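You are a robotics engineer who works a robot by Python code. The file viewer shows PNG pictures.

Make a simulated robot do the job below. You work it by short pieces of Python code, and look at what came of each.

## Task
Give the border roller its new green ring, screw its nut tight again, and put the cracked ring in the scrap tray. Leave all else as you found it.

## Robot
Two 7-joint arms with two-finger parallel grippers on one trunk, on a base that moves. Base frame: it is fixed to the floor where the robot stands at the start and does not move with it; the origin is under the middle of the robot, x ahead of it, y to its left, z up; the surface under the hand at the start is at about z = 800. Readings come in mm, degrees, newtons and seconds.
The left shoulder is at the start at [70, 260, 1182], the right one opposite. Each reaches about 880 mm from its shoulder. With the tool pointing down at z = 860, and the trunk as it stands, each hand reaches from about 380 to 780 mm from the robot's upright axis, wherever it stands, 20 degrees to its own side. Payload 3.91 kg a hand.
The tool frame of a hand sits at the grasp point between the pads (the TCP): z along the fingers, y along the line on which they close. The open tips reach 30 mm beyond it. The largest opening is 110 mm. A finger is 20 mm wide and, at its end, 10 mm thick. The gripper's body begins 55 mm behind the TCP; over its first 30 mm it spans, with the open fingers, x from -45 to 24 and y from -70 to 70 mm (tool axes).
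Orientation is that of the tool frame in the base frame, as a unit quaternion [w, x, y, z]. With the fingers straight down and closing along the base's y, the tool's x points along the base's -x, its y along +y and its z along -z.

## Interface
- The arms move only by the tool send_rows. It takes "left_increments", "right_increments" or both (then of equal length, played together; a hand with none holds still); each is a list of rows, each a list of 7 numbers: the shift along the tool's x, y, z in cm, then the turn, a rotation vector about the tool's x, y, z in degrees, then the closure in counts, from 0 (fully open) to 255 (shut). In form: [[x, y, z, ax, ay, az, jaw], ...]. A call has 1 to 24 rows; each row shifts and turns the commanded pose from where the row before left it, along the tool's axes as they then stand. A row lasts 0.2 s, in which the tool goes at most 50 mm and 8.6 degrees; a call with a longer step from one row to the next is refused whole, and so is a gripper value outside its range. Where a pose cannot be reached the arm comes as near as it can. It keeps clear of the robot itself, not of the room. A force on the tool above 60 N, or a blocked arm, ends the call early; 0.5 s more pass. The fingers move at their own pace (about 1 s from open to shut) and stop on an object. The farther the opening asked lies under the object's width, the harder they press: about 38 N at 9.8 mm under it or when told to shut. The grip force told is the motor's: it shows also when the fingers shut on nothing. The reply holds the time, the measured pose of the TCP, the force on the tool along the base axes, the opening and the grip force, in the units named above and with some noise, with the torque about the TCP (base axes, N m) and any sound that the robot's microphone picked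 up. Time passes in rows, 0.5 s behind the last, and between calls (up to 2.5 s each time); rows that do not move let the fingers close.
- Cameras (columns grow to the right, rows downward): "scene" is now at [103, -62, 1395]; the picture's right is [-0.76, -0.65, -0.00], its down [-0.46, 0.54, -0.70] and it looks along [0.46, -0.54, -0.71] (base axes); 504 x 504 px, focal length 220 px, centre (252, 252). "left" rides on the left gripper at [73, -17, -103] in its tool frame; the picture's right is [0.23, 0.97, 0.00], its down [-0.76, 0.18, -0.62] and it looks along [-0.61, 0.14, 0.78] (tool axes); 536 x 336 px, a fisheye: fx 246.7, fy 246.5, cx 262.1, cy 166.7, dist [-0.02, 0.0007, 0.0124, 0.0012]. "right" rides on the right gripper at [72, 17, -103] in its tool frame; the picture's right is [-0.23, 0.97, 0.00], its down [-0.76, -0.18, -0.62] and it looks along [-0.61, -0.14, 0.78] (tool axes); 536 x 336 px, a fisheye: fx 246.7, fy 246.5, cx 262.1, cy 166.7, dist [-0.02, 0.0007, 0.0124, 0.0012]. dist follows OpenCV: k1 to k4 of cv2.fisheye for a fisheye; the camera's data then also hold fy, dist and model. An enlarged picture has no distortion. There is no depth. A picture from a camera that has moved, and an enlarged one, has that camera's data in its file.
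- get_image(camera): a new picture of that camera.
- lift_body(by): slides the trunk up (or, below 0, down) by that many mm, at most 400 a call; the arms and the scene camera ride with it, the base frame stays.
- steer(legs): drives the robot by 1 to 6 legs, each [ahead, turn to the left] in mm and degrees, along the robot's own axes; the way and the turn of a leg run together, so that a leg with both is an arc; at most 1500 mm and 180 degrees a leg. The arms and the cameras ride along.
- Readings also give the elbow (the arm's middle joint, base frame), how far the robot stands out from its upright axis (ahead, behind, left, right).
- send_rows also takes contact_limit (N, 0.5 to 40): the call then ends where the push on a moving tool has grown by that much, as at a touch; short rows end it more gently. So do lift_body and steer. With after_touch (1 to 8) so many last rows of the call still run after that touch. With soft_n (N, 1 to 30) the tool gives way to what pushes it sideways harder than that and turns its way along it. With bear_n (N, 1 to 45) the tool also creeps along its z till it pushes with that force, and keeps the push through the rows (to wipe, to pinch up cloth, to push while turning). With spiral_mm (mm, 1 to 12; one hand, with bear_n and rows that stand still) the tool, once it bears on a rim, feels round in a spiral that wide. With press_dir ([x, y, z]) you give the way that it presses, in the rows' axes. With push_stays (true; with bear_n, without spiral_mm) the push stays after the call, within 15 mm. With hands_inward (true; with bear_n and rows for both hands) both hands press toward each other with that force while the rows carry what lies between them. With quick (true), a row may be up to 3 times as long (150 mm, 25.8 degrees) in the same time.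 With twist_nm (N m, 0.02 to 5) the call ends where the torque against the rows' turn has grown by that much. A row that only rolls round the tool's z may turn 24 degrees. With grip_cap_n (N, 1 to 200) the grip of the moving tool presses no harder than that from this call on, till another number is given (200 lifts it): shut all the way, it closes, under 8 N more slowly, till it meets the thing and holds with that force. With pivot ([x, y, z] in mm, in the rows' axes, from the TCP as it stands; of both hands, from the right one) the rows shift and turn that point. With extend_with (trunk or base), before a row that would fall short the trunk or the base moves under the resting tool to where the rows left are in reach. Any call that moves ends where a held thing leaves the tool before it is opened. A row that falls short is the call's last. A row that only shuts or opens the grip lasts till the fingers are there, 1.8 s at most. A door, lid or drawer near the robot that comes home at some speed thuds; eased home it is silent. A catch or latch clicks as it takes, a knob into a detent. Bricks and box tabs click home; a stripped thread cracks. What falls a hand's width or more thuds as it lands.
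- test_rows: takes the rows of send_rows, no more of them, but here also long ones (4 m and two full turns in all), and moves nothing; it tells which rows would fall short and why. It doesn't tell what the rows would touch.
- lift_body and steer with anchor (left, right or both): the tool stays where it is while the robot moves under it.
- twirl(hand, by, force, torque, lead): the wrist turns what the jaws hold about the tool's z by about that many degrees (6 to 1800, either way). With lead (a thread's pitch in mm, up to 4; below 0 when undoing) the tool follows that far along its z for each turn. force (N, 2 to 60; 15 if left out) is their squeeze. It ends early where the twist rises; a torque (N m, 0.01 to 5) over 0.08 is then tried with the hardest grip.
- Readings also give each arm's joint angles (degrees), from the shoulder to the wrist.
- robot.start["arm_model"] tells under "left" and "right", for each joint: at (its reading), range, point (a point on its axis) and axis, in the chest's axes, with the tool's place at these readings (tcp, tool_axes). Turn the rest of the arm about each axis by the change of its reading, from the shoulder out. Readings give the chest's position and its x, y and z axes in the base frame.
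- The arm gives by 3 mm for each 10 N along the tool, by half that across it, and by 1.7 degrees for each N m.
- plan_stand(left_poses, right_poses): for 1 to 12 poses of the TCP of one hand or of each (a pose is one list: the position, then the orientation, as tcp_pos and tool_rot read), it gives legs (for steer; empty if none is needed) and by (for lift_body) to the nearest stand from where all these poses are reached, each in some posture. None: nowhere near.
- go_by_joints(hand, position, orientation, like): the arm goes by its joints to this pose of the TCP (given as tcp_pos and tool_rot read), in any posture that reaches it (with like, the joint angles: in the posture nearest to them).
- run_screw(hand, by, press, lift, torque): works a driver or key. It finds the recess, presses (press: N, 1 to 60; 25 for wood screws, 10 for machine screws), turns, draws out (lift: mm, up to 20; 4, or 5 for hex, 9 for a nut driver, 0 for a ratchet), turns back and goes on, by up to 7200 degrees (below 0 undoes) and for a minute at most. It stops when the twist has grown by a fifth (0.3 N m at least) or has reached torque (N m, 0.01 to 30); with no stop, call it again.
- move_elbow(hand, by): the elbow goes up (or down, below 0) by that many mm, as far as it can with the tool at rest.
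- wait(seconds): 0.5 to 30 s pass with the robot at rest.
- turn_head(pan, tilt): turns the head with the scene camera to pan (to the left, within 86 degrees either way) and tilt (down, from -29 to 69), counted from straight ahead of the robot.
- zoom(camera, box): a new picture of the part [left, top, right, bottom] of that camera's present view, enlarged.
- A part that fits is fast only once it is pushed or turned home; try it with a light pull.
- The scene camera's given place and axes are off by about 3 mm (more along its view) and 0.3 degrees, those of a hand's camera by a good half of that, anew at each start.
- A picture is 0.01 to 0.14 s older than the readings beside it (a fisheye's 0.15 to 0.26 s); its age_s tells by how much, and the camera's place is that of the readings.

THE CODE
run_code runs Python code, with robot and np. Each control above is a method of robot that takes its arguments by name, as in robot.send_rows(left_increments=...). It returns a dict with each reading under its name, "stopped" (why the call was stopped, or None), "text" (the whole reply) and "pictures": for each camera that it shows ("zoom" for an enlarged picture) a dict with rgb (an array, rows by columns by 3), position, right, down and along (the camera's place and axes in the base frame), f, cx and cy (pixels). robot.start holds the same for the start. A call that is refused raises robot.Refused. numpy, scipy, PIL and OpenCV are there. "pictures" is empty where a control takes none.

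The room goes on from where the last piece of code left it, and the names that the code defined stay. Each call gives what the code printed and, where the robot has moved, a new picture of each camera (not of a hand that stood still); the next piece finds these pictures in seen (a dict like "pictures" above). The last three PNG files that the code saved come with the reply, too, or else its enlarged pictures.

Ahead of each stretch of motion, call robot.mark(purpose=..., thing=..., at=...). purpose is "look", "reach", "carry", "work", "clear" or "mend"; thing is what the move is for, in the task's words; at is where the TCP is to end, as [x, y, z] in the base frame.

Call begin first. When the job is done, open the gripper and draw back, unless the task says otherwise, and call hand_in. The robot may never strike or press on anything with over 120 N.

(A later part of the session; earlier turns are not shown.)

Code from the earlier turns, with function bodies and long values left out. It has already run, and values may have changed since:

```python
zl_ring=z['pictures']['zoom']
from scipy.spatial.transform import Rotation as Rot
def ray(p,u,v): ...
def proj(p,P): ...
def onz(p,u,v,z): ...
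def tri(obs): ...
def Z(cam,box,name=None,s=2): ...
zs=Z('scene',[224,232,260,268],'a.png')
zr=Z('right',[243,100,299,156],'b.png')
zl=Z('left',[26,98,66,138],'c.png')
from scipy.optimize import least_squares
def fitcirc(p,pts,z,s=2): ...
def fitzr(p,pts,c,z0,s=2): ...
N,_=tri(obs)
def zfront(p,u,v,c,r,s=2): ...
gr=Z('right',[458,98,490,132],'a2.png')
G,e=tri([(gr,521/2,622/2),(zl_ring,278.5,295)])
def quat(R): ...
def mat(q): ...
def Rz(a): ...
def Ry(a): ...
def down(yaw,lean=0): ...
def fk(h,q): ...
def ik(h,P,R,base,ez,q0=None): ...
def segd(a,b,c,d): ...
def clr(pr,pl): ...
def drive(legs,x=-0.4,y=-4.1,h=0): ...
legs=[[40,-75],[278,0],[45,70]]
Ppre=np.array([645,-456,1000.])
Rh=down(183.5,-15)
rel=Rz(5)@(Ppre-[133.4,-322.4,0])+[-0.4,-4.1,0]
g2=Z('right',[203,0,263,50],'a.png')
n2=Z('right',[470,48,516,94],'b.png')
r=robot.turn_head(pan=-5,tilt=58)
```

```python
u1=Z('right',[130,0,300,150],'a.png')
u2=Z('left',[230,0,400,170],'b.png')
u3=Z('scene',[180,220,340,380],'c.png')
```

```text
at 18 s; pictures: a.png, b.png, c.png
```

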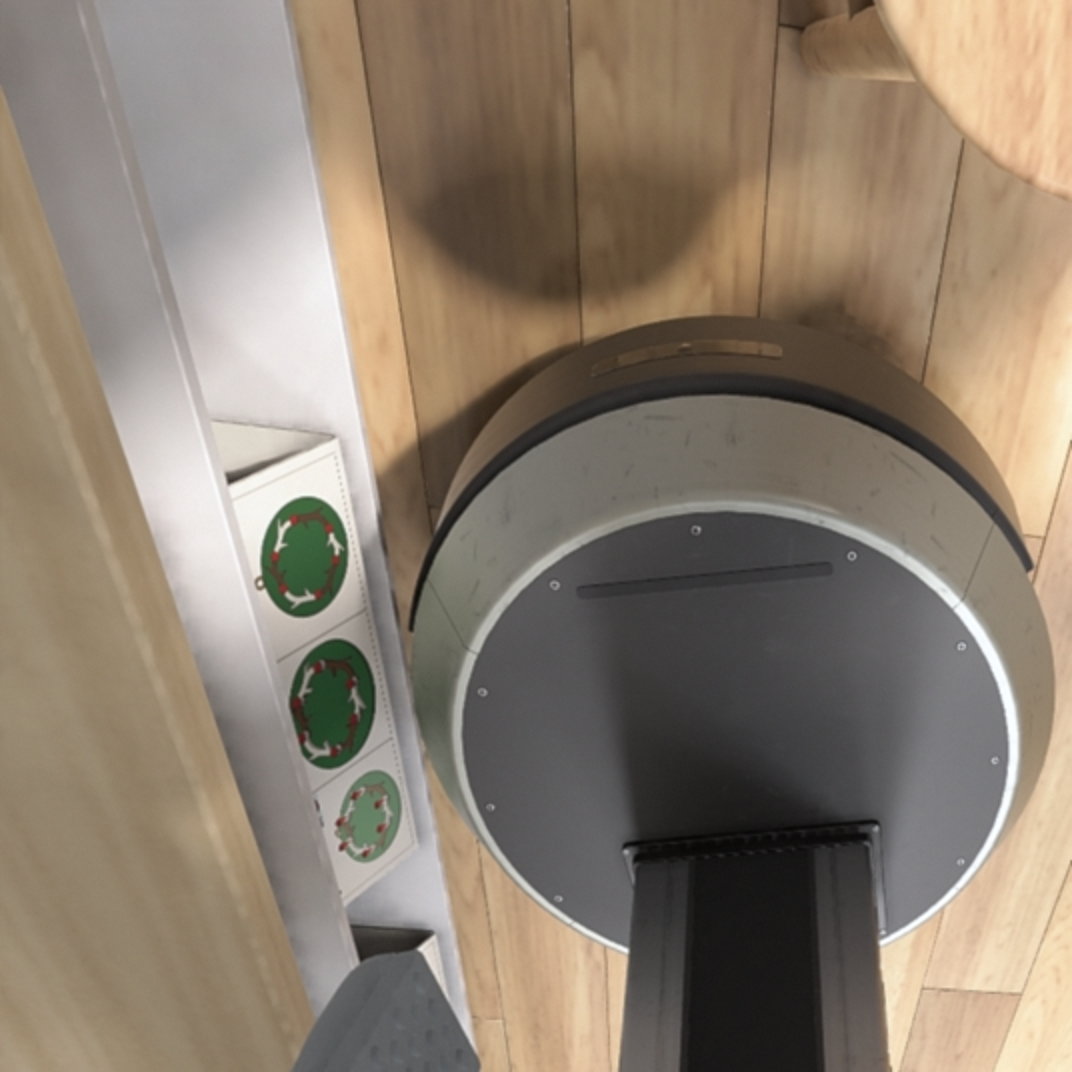

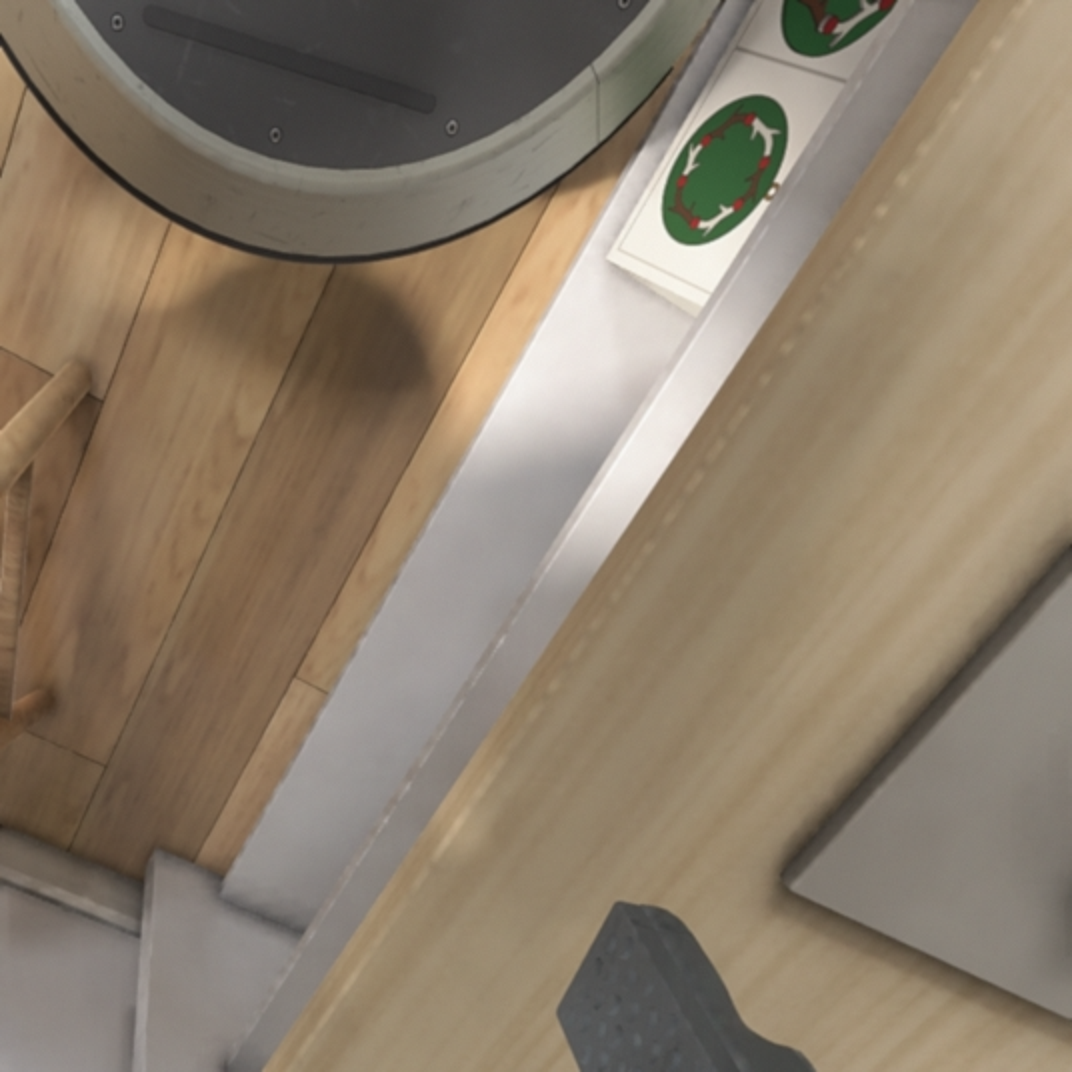

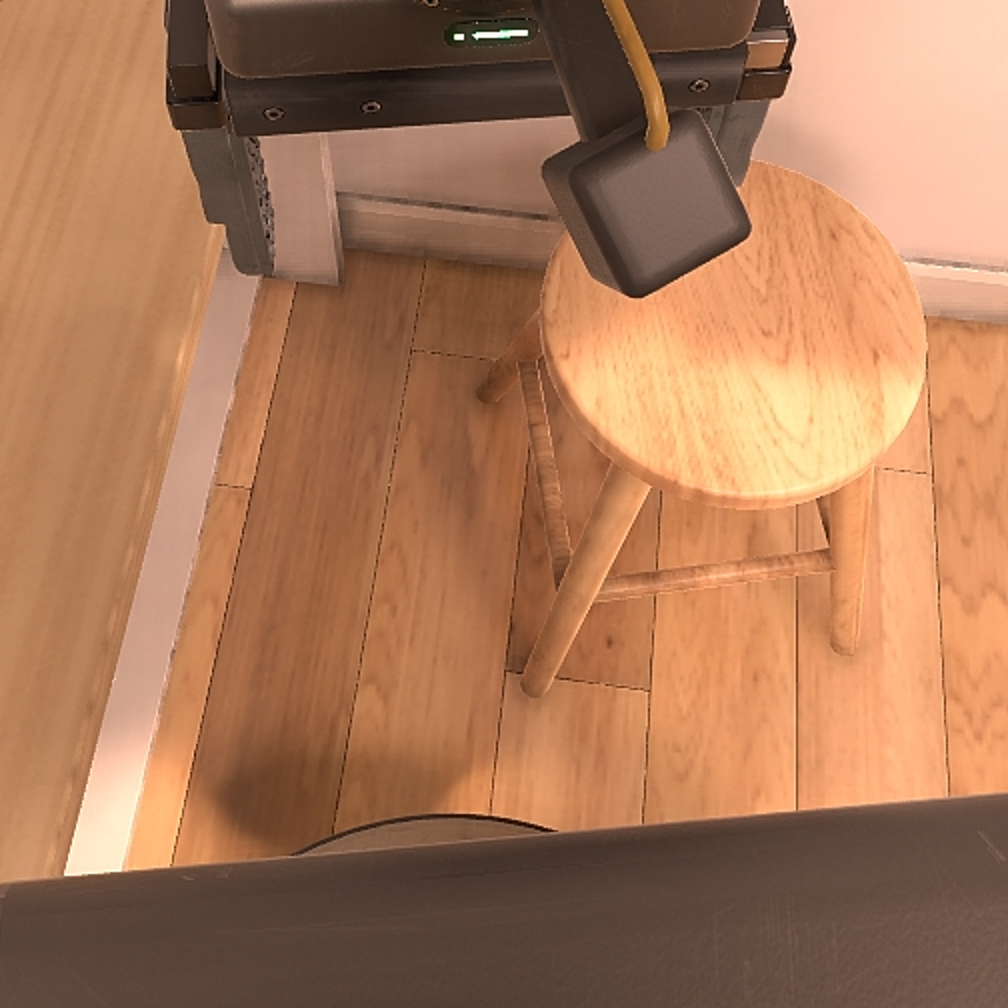

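```python
C,e=tri([(u1,337/2,437/2),(u2,608/2,259/2)]);print(C,e)
for uv in [(289,0),(375,480),(470,1030)]: print(onz(u1,uv[0]/2,uv[1]/2,C[2]))
for uv in [(221,885),(500,393),(680,85)]: print(onz(u2,uv[0]/2,uv[1]/2,C[2]))
print('stool',onz(u3,533/2,697/2,0),onz(u3,843/2,655/2,0),tri([(u3,535/2,686/2),(u2,77/2,373/2),(u1,820/2,48/2)]))
for zb in (150,200): print('base',fitcirc(u2,[(0,48),(150,208),(320,263),(530,203),(672,70)],zb),fitcirc(u1,[(410,630),(500,455),(720,372),(940,440),(1033,568)],zb))
for base in [(85,-231,-5,1182),(85,-231,-12,1182),(85,-330,0,1182),(85,-330,-5,1182),(85,-350,0,1182),(85,-350,3,1100),(85,-350,0,1100)]:
  for lean in (-15,-5):
   for ez in (100,0):
    qr,er,pr=ik('right',[658,-455,841],down(183.5,lean),base,ez,[100,0,-108,80,-65,10,0])
    ql,el,pl=ik('left',[494.5,-464,885],down(0),base,ez+30)
    print(base,lean,ez,'R',qr.round(),round(er,1),pr[3].round(),pr[4].round(),'L',ql.round(),round(el,1),pl[3].round(),'d',clr(pr,pl))
```

```text
[ 429.37 -375.16   59.58] [2.74, 2.74]
[ 414.55 -639.38   59.58]
[ 401.42 -345.96   59.58]
[374.88 347.63  59.58]
[  434.31 -1034.16    59.58]
[ 413.18 -492.67   59.58]
[ 407.98 -265.94   59.58]
stool [  83.83 -657.95    0.  ] [-208.41 -747.52    0.  ] (array([  80.27, -664.24,    2.52]), [4.68, 4.72, 3.27])
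base (array([  86.69, -225.45,  291.49]), np.float64(0.8396910915022886)) (array([  82.73, -225.11,  286.71]), np.float64(3.096307274673677))
base (array([  87.28, -237.86,  277.36]), np.float64(0.7989807716760424)) (array([  86.31, -259.08,  271.3 ]), np.float64(2.929946474040662))
(85, -231, -5, 1182) -15 100 R [ 101.    1. -147.   65.  -48.   45.  -31.] 0.2 [ 508. -517. 1228.] [ 674. -426. 1090.] L [  88.  -23.  -93.   69.  -82.   -2. -173.] 35.7 [ 497. -183. 1166.] d [123, 101, 178]
(85, -231, -5, 1182) -15 0 R [  93.    4. -124.   54.  -75.   32.  -50.] 0.0 [ 510. -532. 1182.] [ 697. -421. 1095.] L [  87.  -23.  -93.   69.  -83.   -2. -173.] 35.7 [ 496. -183. 1164.] d [117, 105, 201]
(85, -231, -5, 1182) -5 100 R [ 105.    5. -147.   78.  -39.   30.  -22.] 0.1 [ 501. -543. 1256.] [ 644. -442. 1101.] L [  88.  -23.  -93.   69.  -82.   -2. -173.] 35.7 [ 497. -183. 1166.] d [158, 110, 150]
(85, -231, -5, 1182) -5 0 R [  92.   13. -113.   70.  -73.   13.  -42.] 0.0 [ 500. -588. 1182.] [ 667. -443. 1107.] L [  87.  -23.  -93.   69.  -83.   -2. -173.] 35.7 [ 496. -183. 1164.] d [169, 130, 172]
(85, -231, -12, 1182) -15 100 R [  95.  -11. -147.   47.  -57.   52.  -42.] 0.7 [ 479. -488. 1190.] [ 672. -413. 1082.] L [  97.  -23. -108.   71.  -73.   12. -163.] 1.6 [ 499. -232. 1211.] d [50, 42, 184]
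(85, -231, -12, 1182) -15 0 R [  94.  -12. -145.   43.  -61.   52.  -46.] 0.0 [ 479. -485. 1182.] [ 676. -410. 1082.] L [  95.  -23. -105.   69.  -76.   10. -165.] 0.2 [ 500. -232. 1202.] d [39, 32, 190]
(85, -231, -12, 1182) -5 100 R [ 103.   -5. -147.   67.  -40.   36.  -25.] 0.1 [ 474. -525. 1238.] [ 638. -437. 1096.] L [  97.  -23. -108.   71.  -73.   12. -163.] 1.6 [ 499. -232. 1211.] d [110, 74, 147]
(85, -231, -12, 1182) -5 0 R [  92.    0. -118.   57.  -71.   21.  -47.] 0.0 [ 475. -553. 1182.] [ 661. -435. 1104.] L [  95.  -23. -105.   69.  -76.   10. -165.] 0.2 [ 500. -232. 1202.] d [98, 76, 172]
(85, -330, 0, 1182) -15 100 R [ 102.   -3. -147.   69.  -42.   44.  -17.] 0.1 [ 529. -556. 1237.] [ 670. -439. 1092.] L [ 103.  -23. -114.   84.  -62.   15. -162.] 0.6 [ 486. -244. 1246.] d [130, 123, 178]
(85, -330, 0, 1182) -15 0 R [  92.    2. -121.   58.  -75.   30.  -39.] 0.0 [ 534. -578. 1182.] [ 694. -429. 1097.] L [  96.  -21. -105.   81.  -74.    8. -167.] 0.0 [ 495. -235. 1212.] d [122, 120, 204]
(85, -330, 0, 1182) -5 100 R [ 106.   -0. -147.   81.  -36.   29.   -9.] 0.1 [ 525. -572. 1262.] [ 643. -450. 1101.] L [ 103.  -23. -114.   84.  -62.   15. -162.] 0.6 [ 486. -244. 1246.] d [154, 125, 152]
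(85, -330, 0, 1182) -5 0 R [  92.    9. -112.   72.  -72.   12.  -30.] 0.0 [ 533. -623. 1182.] [ 666. -446. 1107.] L [  96.  -21. -105.   81.  -74.    8. -167.] 0.0 [ 495. -235. 1212.] d [160, 135, 175]
(85, -330, -5, 1182) -15 100 R [ 100.  -10. -147.   59.  -45.   49.  -22.] 0.3 [ 506. -544. 1218.] [ 666. -433. 1088.] L [ 114.  -23. -128.   93.  -41.   20. -148.] 0.0 [ 479. -274. 1302.] d [119, 106, 175]
(85, -330, -5, 1182) -15 0 R [  93.   -9. -131.   48.  -70.   41.  -41.] 0.0 [ 508. -547. 1182.] [ 684. -420. 1091.] L [  96.  -16. -105.   88.  -74.    7. -162.] 0.0 [ 520. -237. 1212.] d [93, 84, 195]
(85, -330, -5, 1182) -5 100 R [ 105.   -7. -147.   73.  -36.   33.  -11.] 0.1 [ 504. -564. 1251.] [ 638. -448. 1098.] L [ 114.  -23. -128.   93.  -41.   20. -148.] 0.0 [ 479. -274. 1302.] d [152, 116, 146]
(85, -330, -5, 1182) -5 0 R [  92.    1. -115.   64.  -71.   17.  -34.] 0.0 [ 511. -605. 1182.] [ 662. -442. 1106.] L [  96.  -16. -105.   88.  -74.    7. -162.] 0.0 [ 520. -237. 1212.] d [146, 115, 171]
(85, -350, 0, 1182) -15 100 R [ 102.   -5. -147.   67.  -41.   45.  -15.] 0.2 [ 528. -560. 1234.] [ 669. -440. 1091.] L [ 110.  -23. -122.   91.  -49.   18. -155.] 0.2 [ 478. -262. 1283.] d [138, 127, 177]
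(85, -350, 0, 1182) -15 0 R [  92.   -1. -122.   56.  -74.   32.  -37.] 0.0 [ 533. -578. 1182.] [ 691. -428. 1097.] L [  96.  -18. -105.   86.  -74.    7. -166.] 0.0 [ 504. -236. 1212.] d [124, 118, 201]
(85, -350, 0, 1182) -5 100 R [ 106.   -3. -147.   79.  -35.   30.   -7.] 0.1 [ 525. -575. 1261.] [ 642. -451. 1101.] L [ 110.  -23. -122.   91.  -49.   18. -155.] 0.2 [ 478. -262. 1283.] d [161, 129, 150]
(85, -350, 0, 1182) -5 0 R [  92.    7. -112.   70.  -72.   13.  -29.] 0.0 [ 534. -625. 1182.] [ 665. -446. 1107.] L [  96.  -18. -105.   86.  -74.    7. -166.] 0.0 [ 504. -236. 1212.] d [164, 134, 174]
(85, -350, 3, 1100) -15 100 R [ 109.    4. -134.   74.  -59.   43.  -22.] 0.0 [ 534. -589. 1200.] [ 673. -434. 1092.] L [ 114.  -22. -108.   88.  -63.   23. -162.] 0.0 [ 465. -236. 1230.] d [142, 137, 182]
(85, -350, 3, 1100) -15 0 R [  99.    7. -112.   65.  -84.   29.  -36.] 0.1 [ 545. -605. 1147.] [ 694. -431. 1098.] L [ 102.  -20.  -93.   83.  -84.   12. -169.] 0.1 [ 487. -228. 1168.] d [144, 138, 203]
(85, -350, 3, 1100) -5 100 R [ 108.   10. -125.   84.  -61.   26.  -17.] 0.0 [ 534. -626. 1200.] [ 648. -446. 1103.] L [ 114.  -22. -108.   88.  -63.   23. -162.] 0.0 [ 465. -236. 1230.] d [170, 136, 157]
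(85, -350, 3, 1100) -5 0 R [  96.   14. -101.   78.  -84.   13.  -27.] 0.1 [ 544. -645. 1136.] [ 666. -447. 1107.] L [ 102.  -20.  -93.   83.  -84.   12. -169.] 0.1 [ 487. -228. 1168.] d [176, 143, 174]
(85, -350, 0, 1100) -15 100 R [ 109.   -2. -138.   70.  -55.   47.  -22.] 0.0 [ 519. -576. 1200.] [ 668. -433. 1089.] L [ 113.  -18. -108.   91.  -64.   22. -159.] 0.0 [ 481. -235. 1230.] d [133, 123, 177]
(85, -350, 0, 1100) -15 0 R [  99.    1. -114.   58.  -84.   32.  -40.] 0.1 [ 531. -589. 1146.] [ 692. -427. 1096.] L [ 101.  -17.  -93.   87.  -84.   11. -166.] 0.1 [ 502. -228. 1169.] d [131, 122, 202]
(85, -350, 0, 1100) -5 100 R [ 108.    5. -126.   80.  -60.   28.  -19.] 0.0 [ 521. -616. 1200.] [ 645. -444. 1101.] L [ 113.  -18. -108.   91.  -64.   22. -159.] 0.0 [ 481. -235. 1230.] d [166, 128, 154]
(85, -350, 0, 1100) -5 0 R [  96.    9. -102.   73.  -84.   14.  -30.] 0.1 [ 532. -636. 1136.] [ 665. -446. 1107.] L [ 101.  -17.  -93.   87.  -84.   11. -166.] 0.1 [ 502. -228. 1169.] d [171, 135, 174]
at 18 s; pictures: none, as the robot has not moved
```

```python
robot.mark(purpose='reach',thing='handle of the border roller',at=[612,-420,1000])
r=robot.steer(legs=[[0,-12.5],[104,0],[0,88]])
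print(r['text'])
```

```text
time: 20.9
left_tcp_pos: [118.0, -548.3, 1079.0]
left_tool_rot: [-0.001, 0.632, 0.775, 0.0]
left_ft_force: [-0.1, 0.0, 0.1]
left_wrist_torque: [0.0, 0.0, -0.03]
left_grip_width: 110.0
left_finger_force: 0.1
left_joint angles: [119.8, -4.7, -83.8, 120.5, -76.7, 27.1, -139.9]
left_elbow: [359.6, -580.0, 1369.6]
right_tcp_pos: [98.2, -762.4, 1000.6]
right_tool_rot: [-0.076, 0.814, -0.566, -0.107]
right_ft_force: [0.1, 0.6, 0.4]
right_wrist_torque: [0.04, 0.03, -0.01]
right_grip_width: 110.1
right_finger_force: 0.0
right_joint angles: [113.0, 4.6, -117.6, 81.9, -74.7, 40.0, -25.6]
right_elbow: [-85.4, -703.9, 1318.7]
trunk travel left (down, up): [-692.0, 248.0]
robot x, y, heading: [84.0, -231.9, -78.4]
stands out: [649.0, 284.0, 323.0, 338.0]
chest position: [84.3, -233.2, 1182.1]
chest axes: [[0.2022, -0.9793, -0.0002], [0.9793, 0.2022, 0.0002], [-0.0001, -0.0002, 1.0]]
head pan, tilt: [-5.1, 58.1]
stops so far: 2
stopped in leg 1: the robot was blocked (the scanner: something stands in the base's way); the commanded pose is now the measured one
at 21 s; pictures: scene, right, left
```

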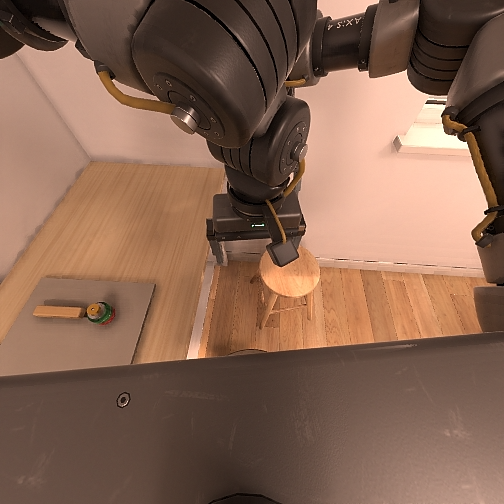

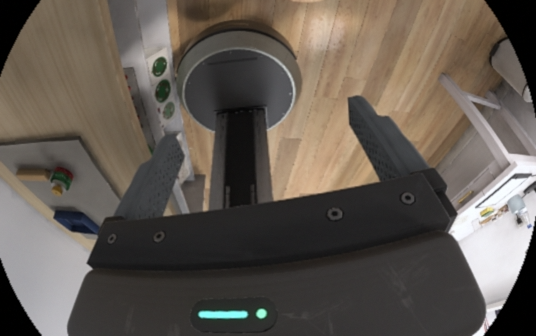

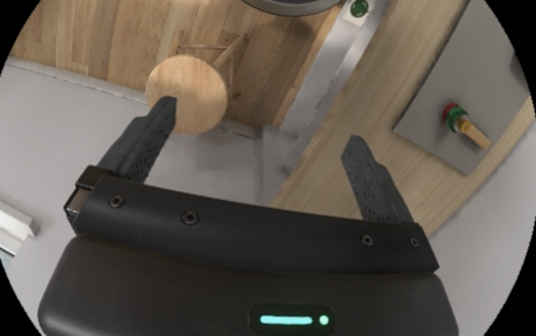

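```python
legs=[[-60,0],[0,-9.5],[162,0],[0,88]]
print(drive(legs,84,-231.9,-78.4)[-1])
robot.mark(purpose='mend',thing='stand at the border roller',at=[600,-422,1000])
r=robot.steer(legs=legs)
print(r['text'])
```

```text
[  77.87 -335.02    0.1 ]
time: 27.4
left_tcp_pos: [395.9, -371.6, 1078.8]
left_tool_rot: [0.0, 0.005, 1.0, 0.0]
left_ft_force: [0.2, 0.0, -0.2]
left_wrist_torque: [-0.02, -0.01, 0.01]
left_grip_width: 110.0
left_finger_force: 0.0
left_joint angles: [119.8, -4.6, -83.8, 120.5, -76.7, 27.1, -140.0]
left_elbow: [474.7, -145.1, 1372.1]
right_tcp_pos: [599.8, -436.5, 999.4]
right_tool_rot: [0.007, 0.989, 0.07, -0.131]
right_ft_force: [0.0, 1.1, 0.1]
right_wrist_torque: [0.0, 0.01, 0.0]
right_grip_width: 110.1
right_finger_force: 0.0
right_joint angles: [113.0, 4.6, -117.6, 81.9, -74.7, 40.0, -25.6]
right_elbow: [502.3, -603.5, 1314.7]
trunk travel left (down, up): [-692.0, 248.0]
robot x, y, heading: [78.0, -338.6, -0.4]
stands out: [649.0, 284.0, 323.0, 338.0]
chest position: [80.7, -338.0, 1182.0]
chest axes: [[1.0, -0.0096, -0.0002], [0.0096, 1.0, 0.0004], [0.0002, -0.0004, 1.0]]
head pan, tilt: [-5.1, 58.1]
stops so far: 2
at 27 s; pictures: scene, right, left
```

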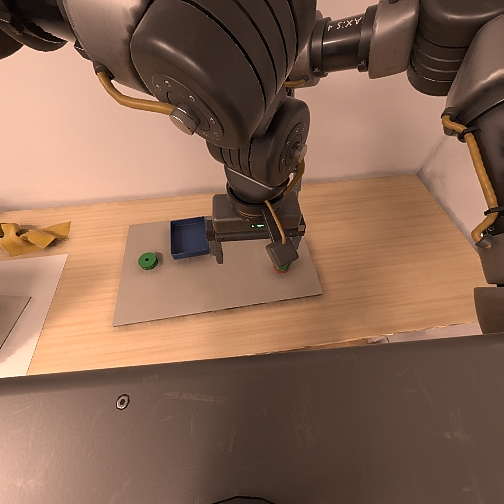

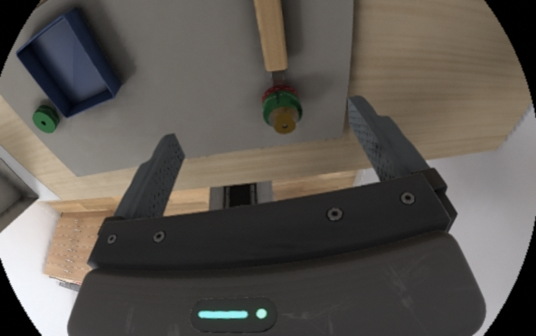

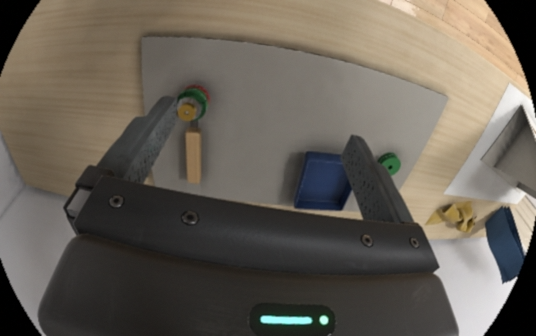

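```python
r3=Z('right',[255,80,311,136],'a.png')
l3=Z('left',[168,80,216,128],'b.png')
r3h=Z('right',[230,0,315,85],'c.png')
```

```text
at 27 s; pictures: a.png, b.png, c.png
```

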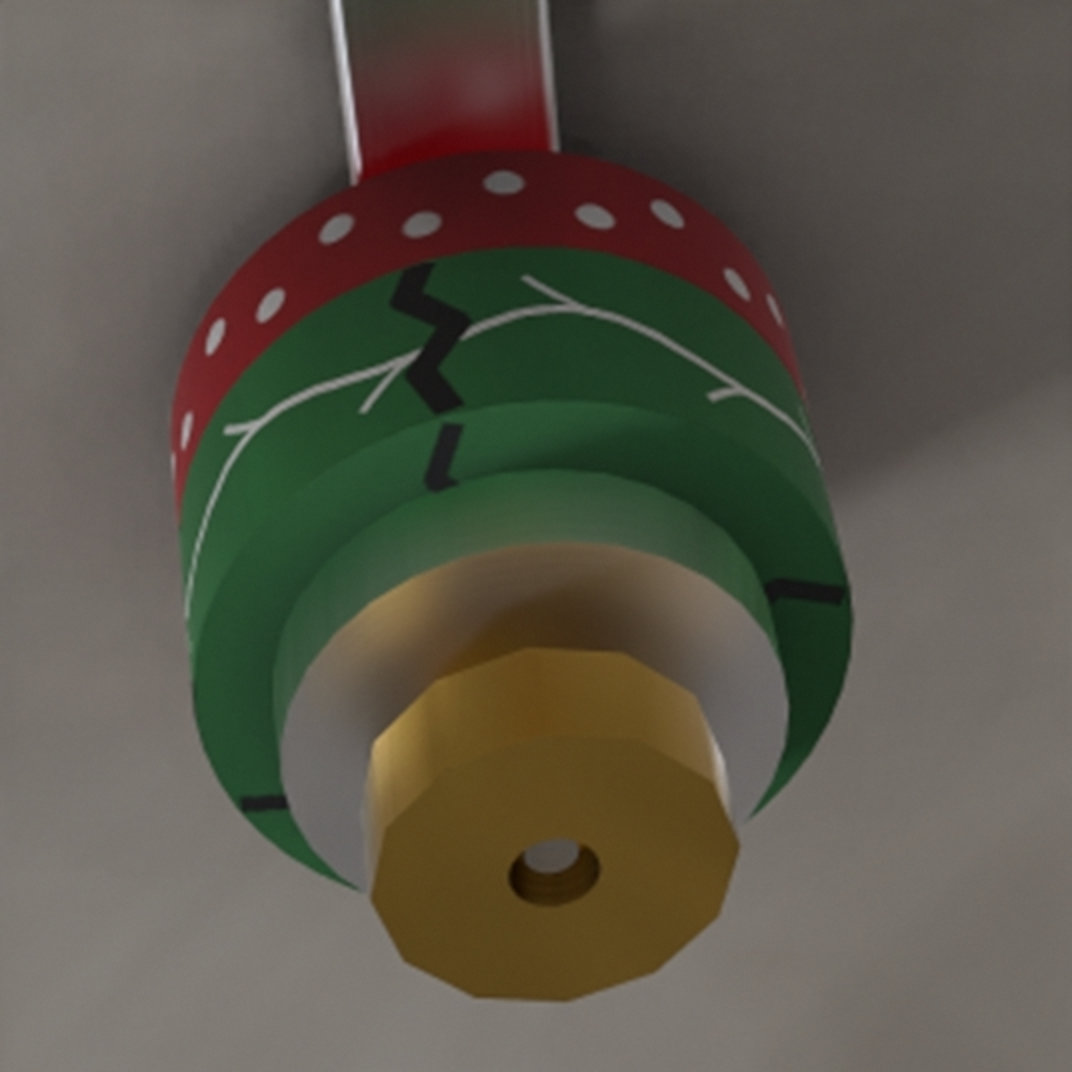

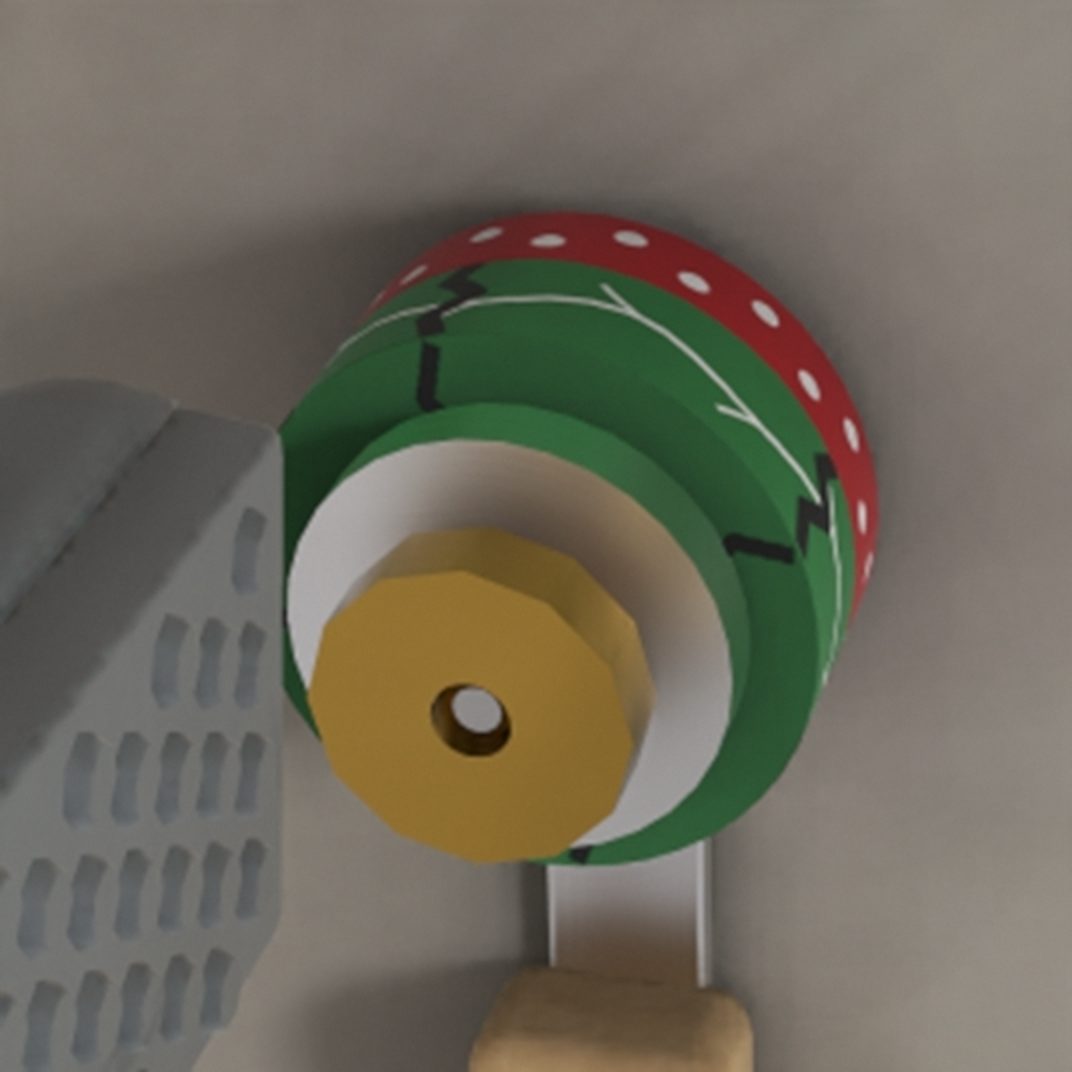

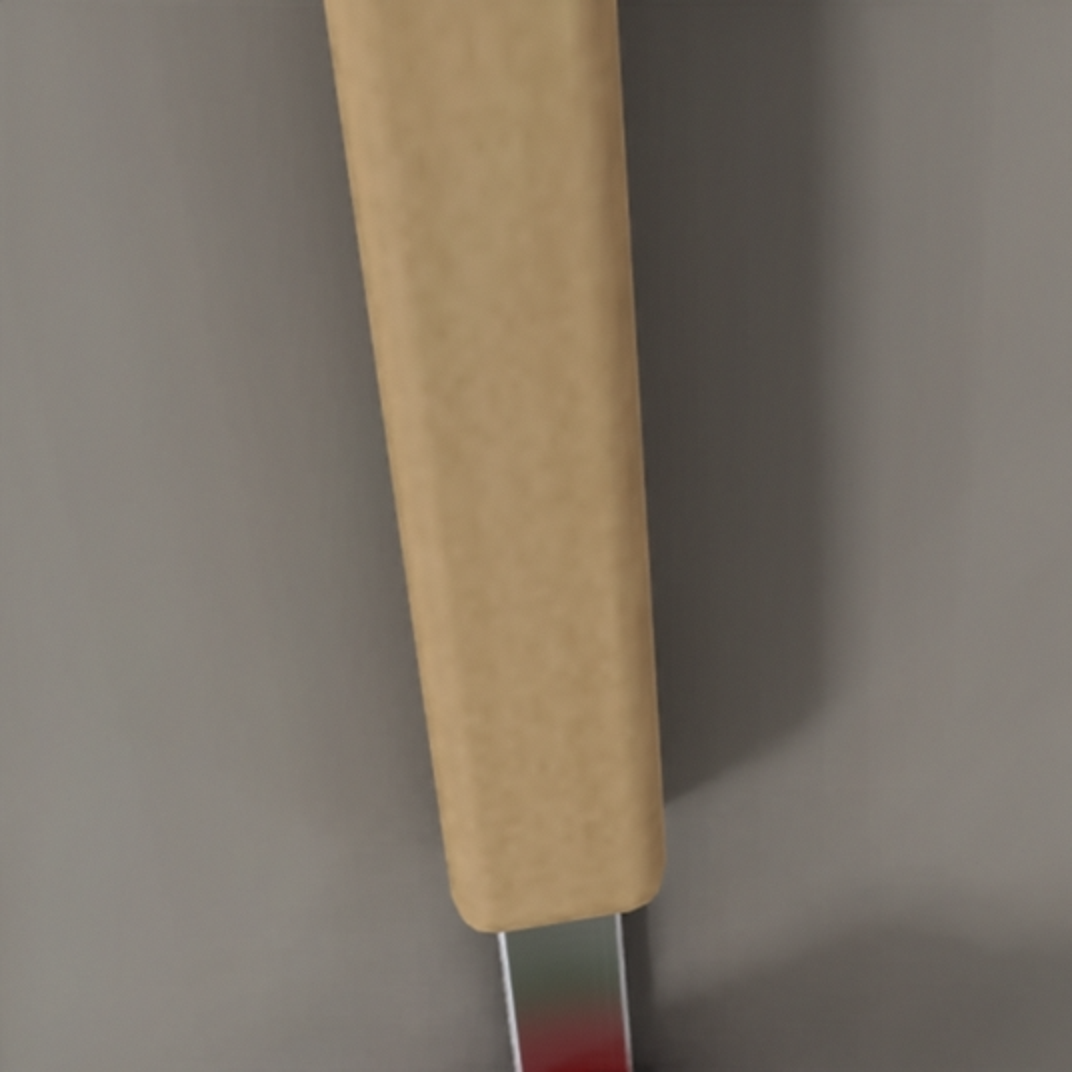

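```python
l3h=Z('left',[160,120,230,190],'a2.png')
s3=Z('scene',[130,205,215,290],'b2.png')
l3g=Z('left',[372,147,406,181],'c2.png')
```

```text
at 27 s; pictures: a2.png, b2.png, c2.png
```

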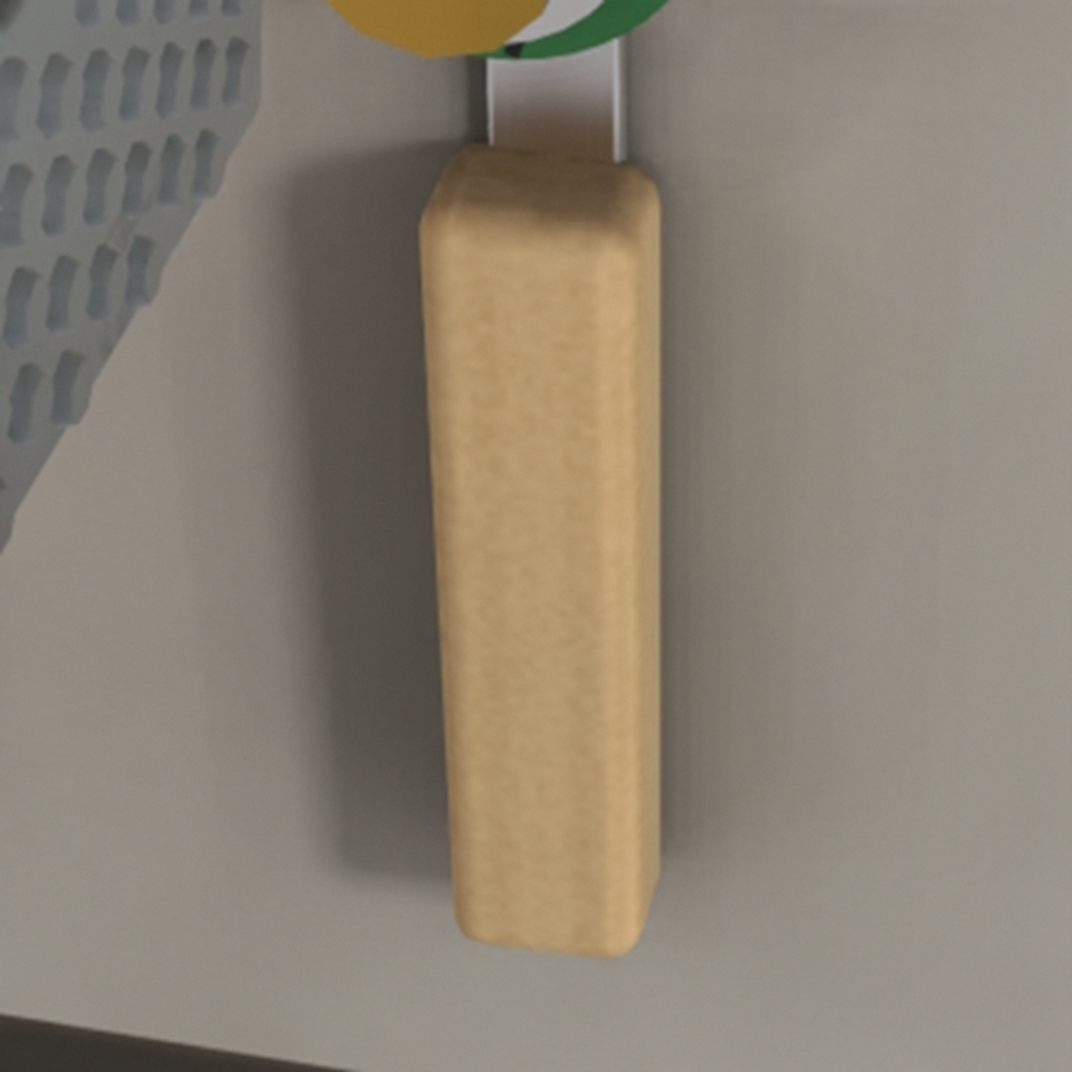

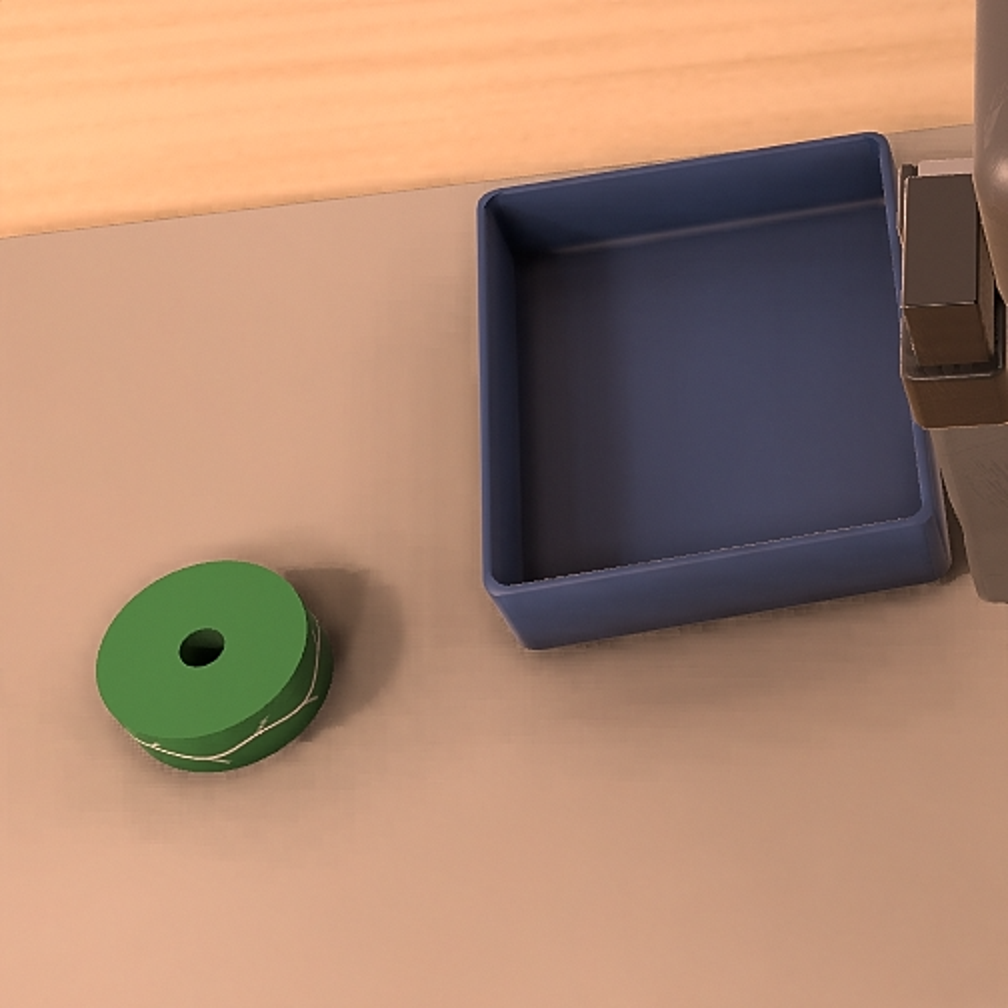

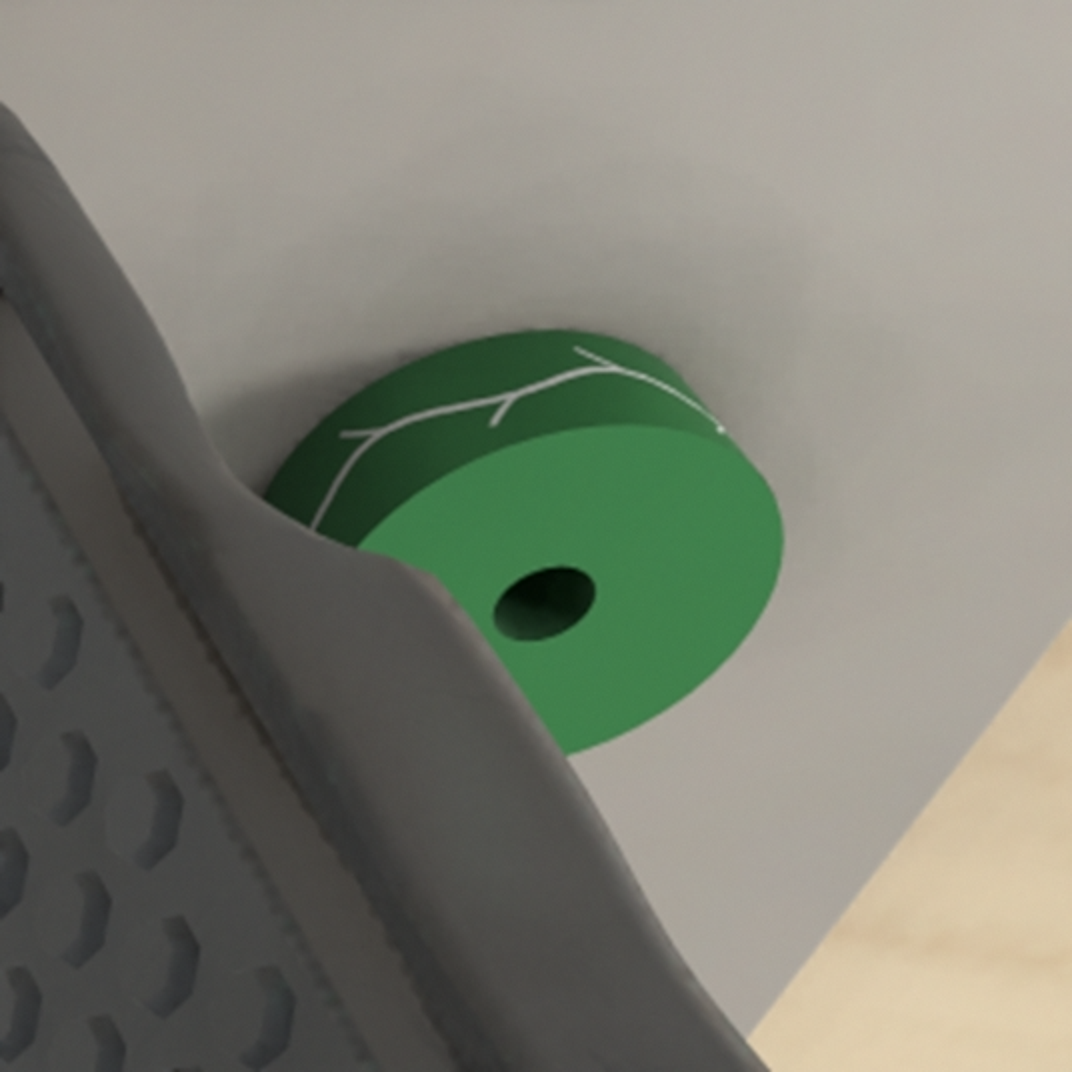

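```python
OB=[('scene','N',zs,488/2,358/2),('right','N',zr,551.5/2,761.5/2),('left','N',zl,343/2,680.5/2),('right','N',n2,758/2,978/2),('right','N',r3,554.5/2,872/2),('left','N',l3,471/2,720.5/2),
('right','G',gr,521/2,622/2),('left','G',zl_ring,278.5,295),('right','G',g2,558.5/2,420.5/2),('scene','G',s3,201.5/2,647.5/2),('left','G',l3g,544.5/2,604/2)]
CAL={c:np.zeros(6) for c in ('scene','left','right')}
def cor(p,cam,x=None):
    x=CAL[cam] if x is None else x
    M=np.stack([p['right'],p['down'],p['along']],1);M2=M@Rot.from_rotvec(np.radians(x[3:])).as_matrix()
    q=dict(p);q['position']=p['position']+M@x[:3];q['right'],q['down'],q['along']=M2.T;return q
def bundle(OB,init):
    names=list(init);cams=['scene','left','right']
    def f(x):
        res=[]
        for c,n,p,u,v in OB:
            i=cams.index(c);o,d=ray(cor(p,c,x[6*i:6*i+6]),u,v);j=18+3*names.index(n);e=x[j:j+3]-o
            res+=list((e-d*(d@e))/(0.25+np.linalg.norm(e)*0.0005))
        for i,s in enumerate([1,.55,.55]): res+=list(x[6*i:6*i+6]/(s*np.array([2,2,4,.25,.25,.25])))
        return res
    s=least_squares(f,np.r_[np.zeros(18),np.concatenate([init[n] for n in names])])
    for i,c in enumerate(cams): CAL[c]=s.x[6*i:6*i+6]
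    sd=np.sqrt(np.diag(np.linalg.inv(s.jac.T@s.jac)))
    print(CAL,np.linalg.norm(s.fun[:3*len(OB)].reshape(-1,3),axis=1),sd[18:])
    return {n:s.x[18+3*i:21+3*i] for i,n in enumerate(names)}
PT=bundle(OB,{'N':N,'G':G});print(PT)
zt=PT['G'][2]
for p,c,pp in [(r3h,'right',[(324,0),(616,0),(449,880),(665,860)]),(l3h,'left',[(421,235),(455,910),(660,215),(660,865),(545,948)])]:
    print([onz(cor(p,c),u/2,v/2,zt-4).round(1).tolist() for u,v in pp])
print('tray',[onz(cor(s3,'scene'),u/2,v/2,842).round(1).tolist() for u,v in [(485,594),(477,194),(885,128),(935,520)]])
ST={}
def upd(r):
    for h in ('left','right'):
        if h+'_tcp_pos' in r: ST[h]=(np.array(r[h+'_tcp_pos']),mat(r[h+'_tool_rot']))
    return r
upd(r);CMD={h:ST[h] for h in ST};JAW={'left':0,'right':0}
def cnt(w): return float(np.clip(255*(1-w/110),0,255))
def rows_from(h,poses,jaws):
    P,R=CMD[h];out=[]
    for (P2,R2),j in zip(poses,jaws):
        out.append([float(v) for v in (*(R.T@(P2-P)/10),*Rot.from_matrix(R.T@R2).as_rotvec(degrees=True),j)]);P,R=P2,R2
    return out
def bez(h,ctrl,R1=None,n=None,step=30,rs=(0,1)):
    from math import comb
    P,R=CMD[h];C=np.array([P]+[np.array(c,float) for c in ctrl]);m=len(C)-1
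    t=np.linspace(0,1,400);B=sum(comb(m,i)*(t**i*(1-t)**(m-i))[:,None]*C[i] for i in range(m+1))
    s=np.r_[0,np.cumsum(np.linalg.norm(np.diff(B,axis=0),axis=1))]
    R1=R if R1 is None else R1;rv=Rot.from_matrix(R.T@R1).as_rotvec()
    if n is None: n=int(max(1,np.ceil(s[-1]/step),np.ceil(np.degrees(np.linalg.norm(rv))/8/(rs[1]-rs[0]))))
    out=[]
    for k in range(1,n+1):
        a=k/n;e=0.4*a+0.6*(3*a*a-2*a**3)
        out.append((np.array([np.interp(e*s[-1],s,B[:,i]) for i in range(3)]),R@Rot.from_rotvec(rv*np.clip((a-rs[0])/(rs[1]-rs[0]),0,1)).as_matrix()))
    return out
for lean in (-5,-12):
  for yaw in (0,40,90):
    pr=bez('right',[[656,-455,930],[656,-455,841]],down(183.5,lean),n=12)
    pl=bez('left',[[494,-464,980],[494,-464,886]],down(yaw),n=12)
    print(lean,yaw,robot.test_rows(left_increments=rows_from('left',pl,[150]*12),right_increments=rows_from('right',pr,[150]*12))['text'])
```

```text
{'scene': array([ 0.43,  0.55, -2.95, -0.  ,  0.08, -0.22]), 'left': array([-1.15,  0.17, -0.01, -0.09, -0.14, -0.18]), 'right': array([ 0.48, -0.31,  0.34,  0.04,  0.  , -0.09])} [0.51 0.97 0.6  0.77 0.62 1.24 0.95 1.38 0.24 0.54 0.46] [0.34 0.27 1.14 0.45 0.41 1.3 ]
{'N': array([ 492.69, -463.12,  868.33]), 'G': array([541.24, -74.44, 827.98])}
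[[637.6, -440.6, 824.0], [635.1, -467.3, 824.0], [551.4, -446.1, 824.0], [551.1, -472.6, 824.0]]
[[557.6, -472.7, 824.0], [668.5, -465.4, 824.0], [548.3, -444.7, 824.0], [653.5, -437.7, 824.0], [673.1, -452.7, 824.0]]
tray [[541.6, -147.0, 842.0], [667.8, -132.7, 842.0], [680.9, -240.3, 842.0], [552.7, -254.8, 842.0]]
-5 0 every row is in reach
-5 40 every row is in reach
-5 90 every row is in reach
-12 0 every row is in reach
-12 40 every row is in reach
-12 90 every row is in reach
at 27 s; pictures: scene
```

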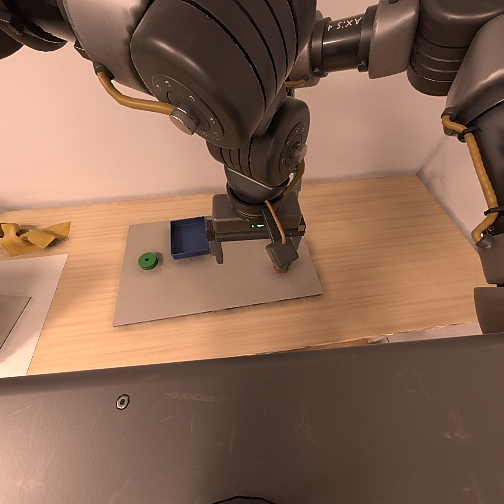

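```python
for lean in (-5,-12):
  for tgt,yaw in [((493,-463),175),((493,-463),130),((505,-473),60),((515,-483),60),((530,-493),60),((580,-463),60)]:
    pr=bez('right',[[659,-452.6,930],[659,-452.6,844]],down(183.6,lean),n=10);pr+= [pr[-1]]*14
    pl=bez('left',[[*tgt,980],[*tgt,888]],down(yaw),n=24)
    print(lean,tgt,yaw,robot.test_rows(left_increments=rows_from('left',pl,[150]*24),right_increments=rows_from('right',pr,[150]*24))['text'])
N=PT['N']
p=cor(r3,'right');c=onz(p,554.5/2,872/2,N[2])[:2]
nutv=[(557,736),(645,742),(711,785),(739,846),(720,914),(655,972),(566,1000),(474,997),(405,961),(371,897),(386,826),(453,765)]
print(fitcirc(p,nutv,N[2]),[round(float(np.degrees(np.arctan2(*(onz(p,u/2,v/2,N[2])[:2]-c)[::-1]))%30),1) for u,v in nutv])
print('nut bot',[round(zfront(p,u,v,c,13.5),1) for u,v in [(531,646),(621,652),(695,692),(440,680)]])
print('washer top',fitzr(p,[(545,542),(280,765),(789,715),(340,625),(720,590),(330,860),(765,795)],c,855))
print('washer bot',zfront(p,545,468,c,19))
print('green top',fitzr(p,[(550,400),(192,680),(853,620),(360,890),(750,820),(250,530),(780,478)],c,846))
print('green bot',zfront(p,530,247,c,25),'red bot',zfront(p,520,150,c,25))
print('hole',fitcirc(p,[(508,877),(601,867),(555,838),(552,906)],N[2]))
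p=cor(l3,'left');c=onz(p,471/2,720.5/2,N[2])[:2]
print('axle top',fitzr(p,[(452,706),(502,713),(480,733),(460,724),(497,726)],c,865))
print('washer top',fitzr(p,[(470,439),(288,590),(733,680),(340,483),(660,520),(680,800),(600,842)],c,855))
print('nut bot',[round(zfront(p,u,v,c,13.5),1) for u,v in [(490,527),(575,557),(633,619),(413,533)]])
```

```text
-5 (493, -463) 175 every row is in reach
-5 (493, -463) 130 every row is in reach
-5 (505, -473) 60 every row is in reach
-5 (515, -483) 60 every row is in reach
-5 (530, -493) 60 left hand would fall short: row 20, 21, 22, 23, 24 (row 20: the arm would meet the other arm; short by 10.0 mm and 2.0 degrees; another posture of the arm reaches the last pose; with extend_with the robot looks for a place from which the rows are in reach)
-5 (580, -463) 60 left hand would fall short: row 17, 18, 19, 20, 21, 22, 24 (row 17: the arm would meet the other arm; short by 14.0 mm and 3.0 degrees; no clear posture reaches the last pose from here; it does with the base 100.0 mm ahead and 0.0 to the left; it does with the tool turned by [4.0, -14.0, 0.0] degrees about the base axes; with extend_with the robot looks for a place from which the rows are in reach)
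-12 (493, -463) 175 every row is in reach
-12 (493, -463) 130 every row is in reach
-12 (505, -473) 60 every row is in reach
-12 (515, -483) 60 left hand would fall short: row 18, 19, 20, 21, 22, 23, 24 (row 18: the arm would meet the other arm; short by 13.0 mm and 3.0 degrees; another posture of the arm reaches the last pose; with extend_with the robot looks for a place from which the rows are in reach)
-12 (530, -493) 60 left hand would fall short: row 17, 18, 19, 20, 21, 22, 23, 24 (row 17: the arm would meet the other arm; short by 9.0 mm and 2.0 degrees; another posture of the arm reaches the last pose; with extend_with the robot looks for a place from which the rows are in reach)
-12 (580, -463) 60 left hand would fall short: row 16, 17, 18, 19, 20, 21, 22, 24 (row 16: the arm would meet the other arm; short by 6.0 mm and 1.0 degrees; no clear posture reaches the last pose from here; it does with the base 100.0 mm ahead and 0.0 to the left; it does with the tool turned by [4.0, -14.0, 0.0] degrees about the base axes; with extend_with the robot looks for a place from which the rows are in reach)
(array([ 492.21, -463.08,   13.47]), np.float64(0.19343636668391717)) [29.0, 1.3, 2.2, 3.5, 4.3, 3.6, 3.5, 3.3, 4.4, 3.2, 3.1, 2.2]
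nut bot [np.float64(859.1), np.float64(859.2), np.float64(858.8), np.float64(859.4)]
washer top (array([854.5,  19. ]), np.float64(0.2856944563993551))
washer bot 846.4057325212071
green top (array([846.52,  25.15]), np.float64(0.3719871764649909))
green bot 828.501024066386 red bot 816.3872042748392
hole (array([ 492.32, -463.12,    3.4 ]), np.float64(0.0012066164491786324))
axle top (array([866.4 ,   2.08]), np.float64(0.04976023115070882))
washer top (array([854.39,  19.02]), np.float64(0.12538336199048672))
nut bot [np.float64(859.5), np.float64(858.9), np.float64(859.2), np.float64(859.1)]
at 27 s; pictures: scene
```

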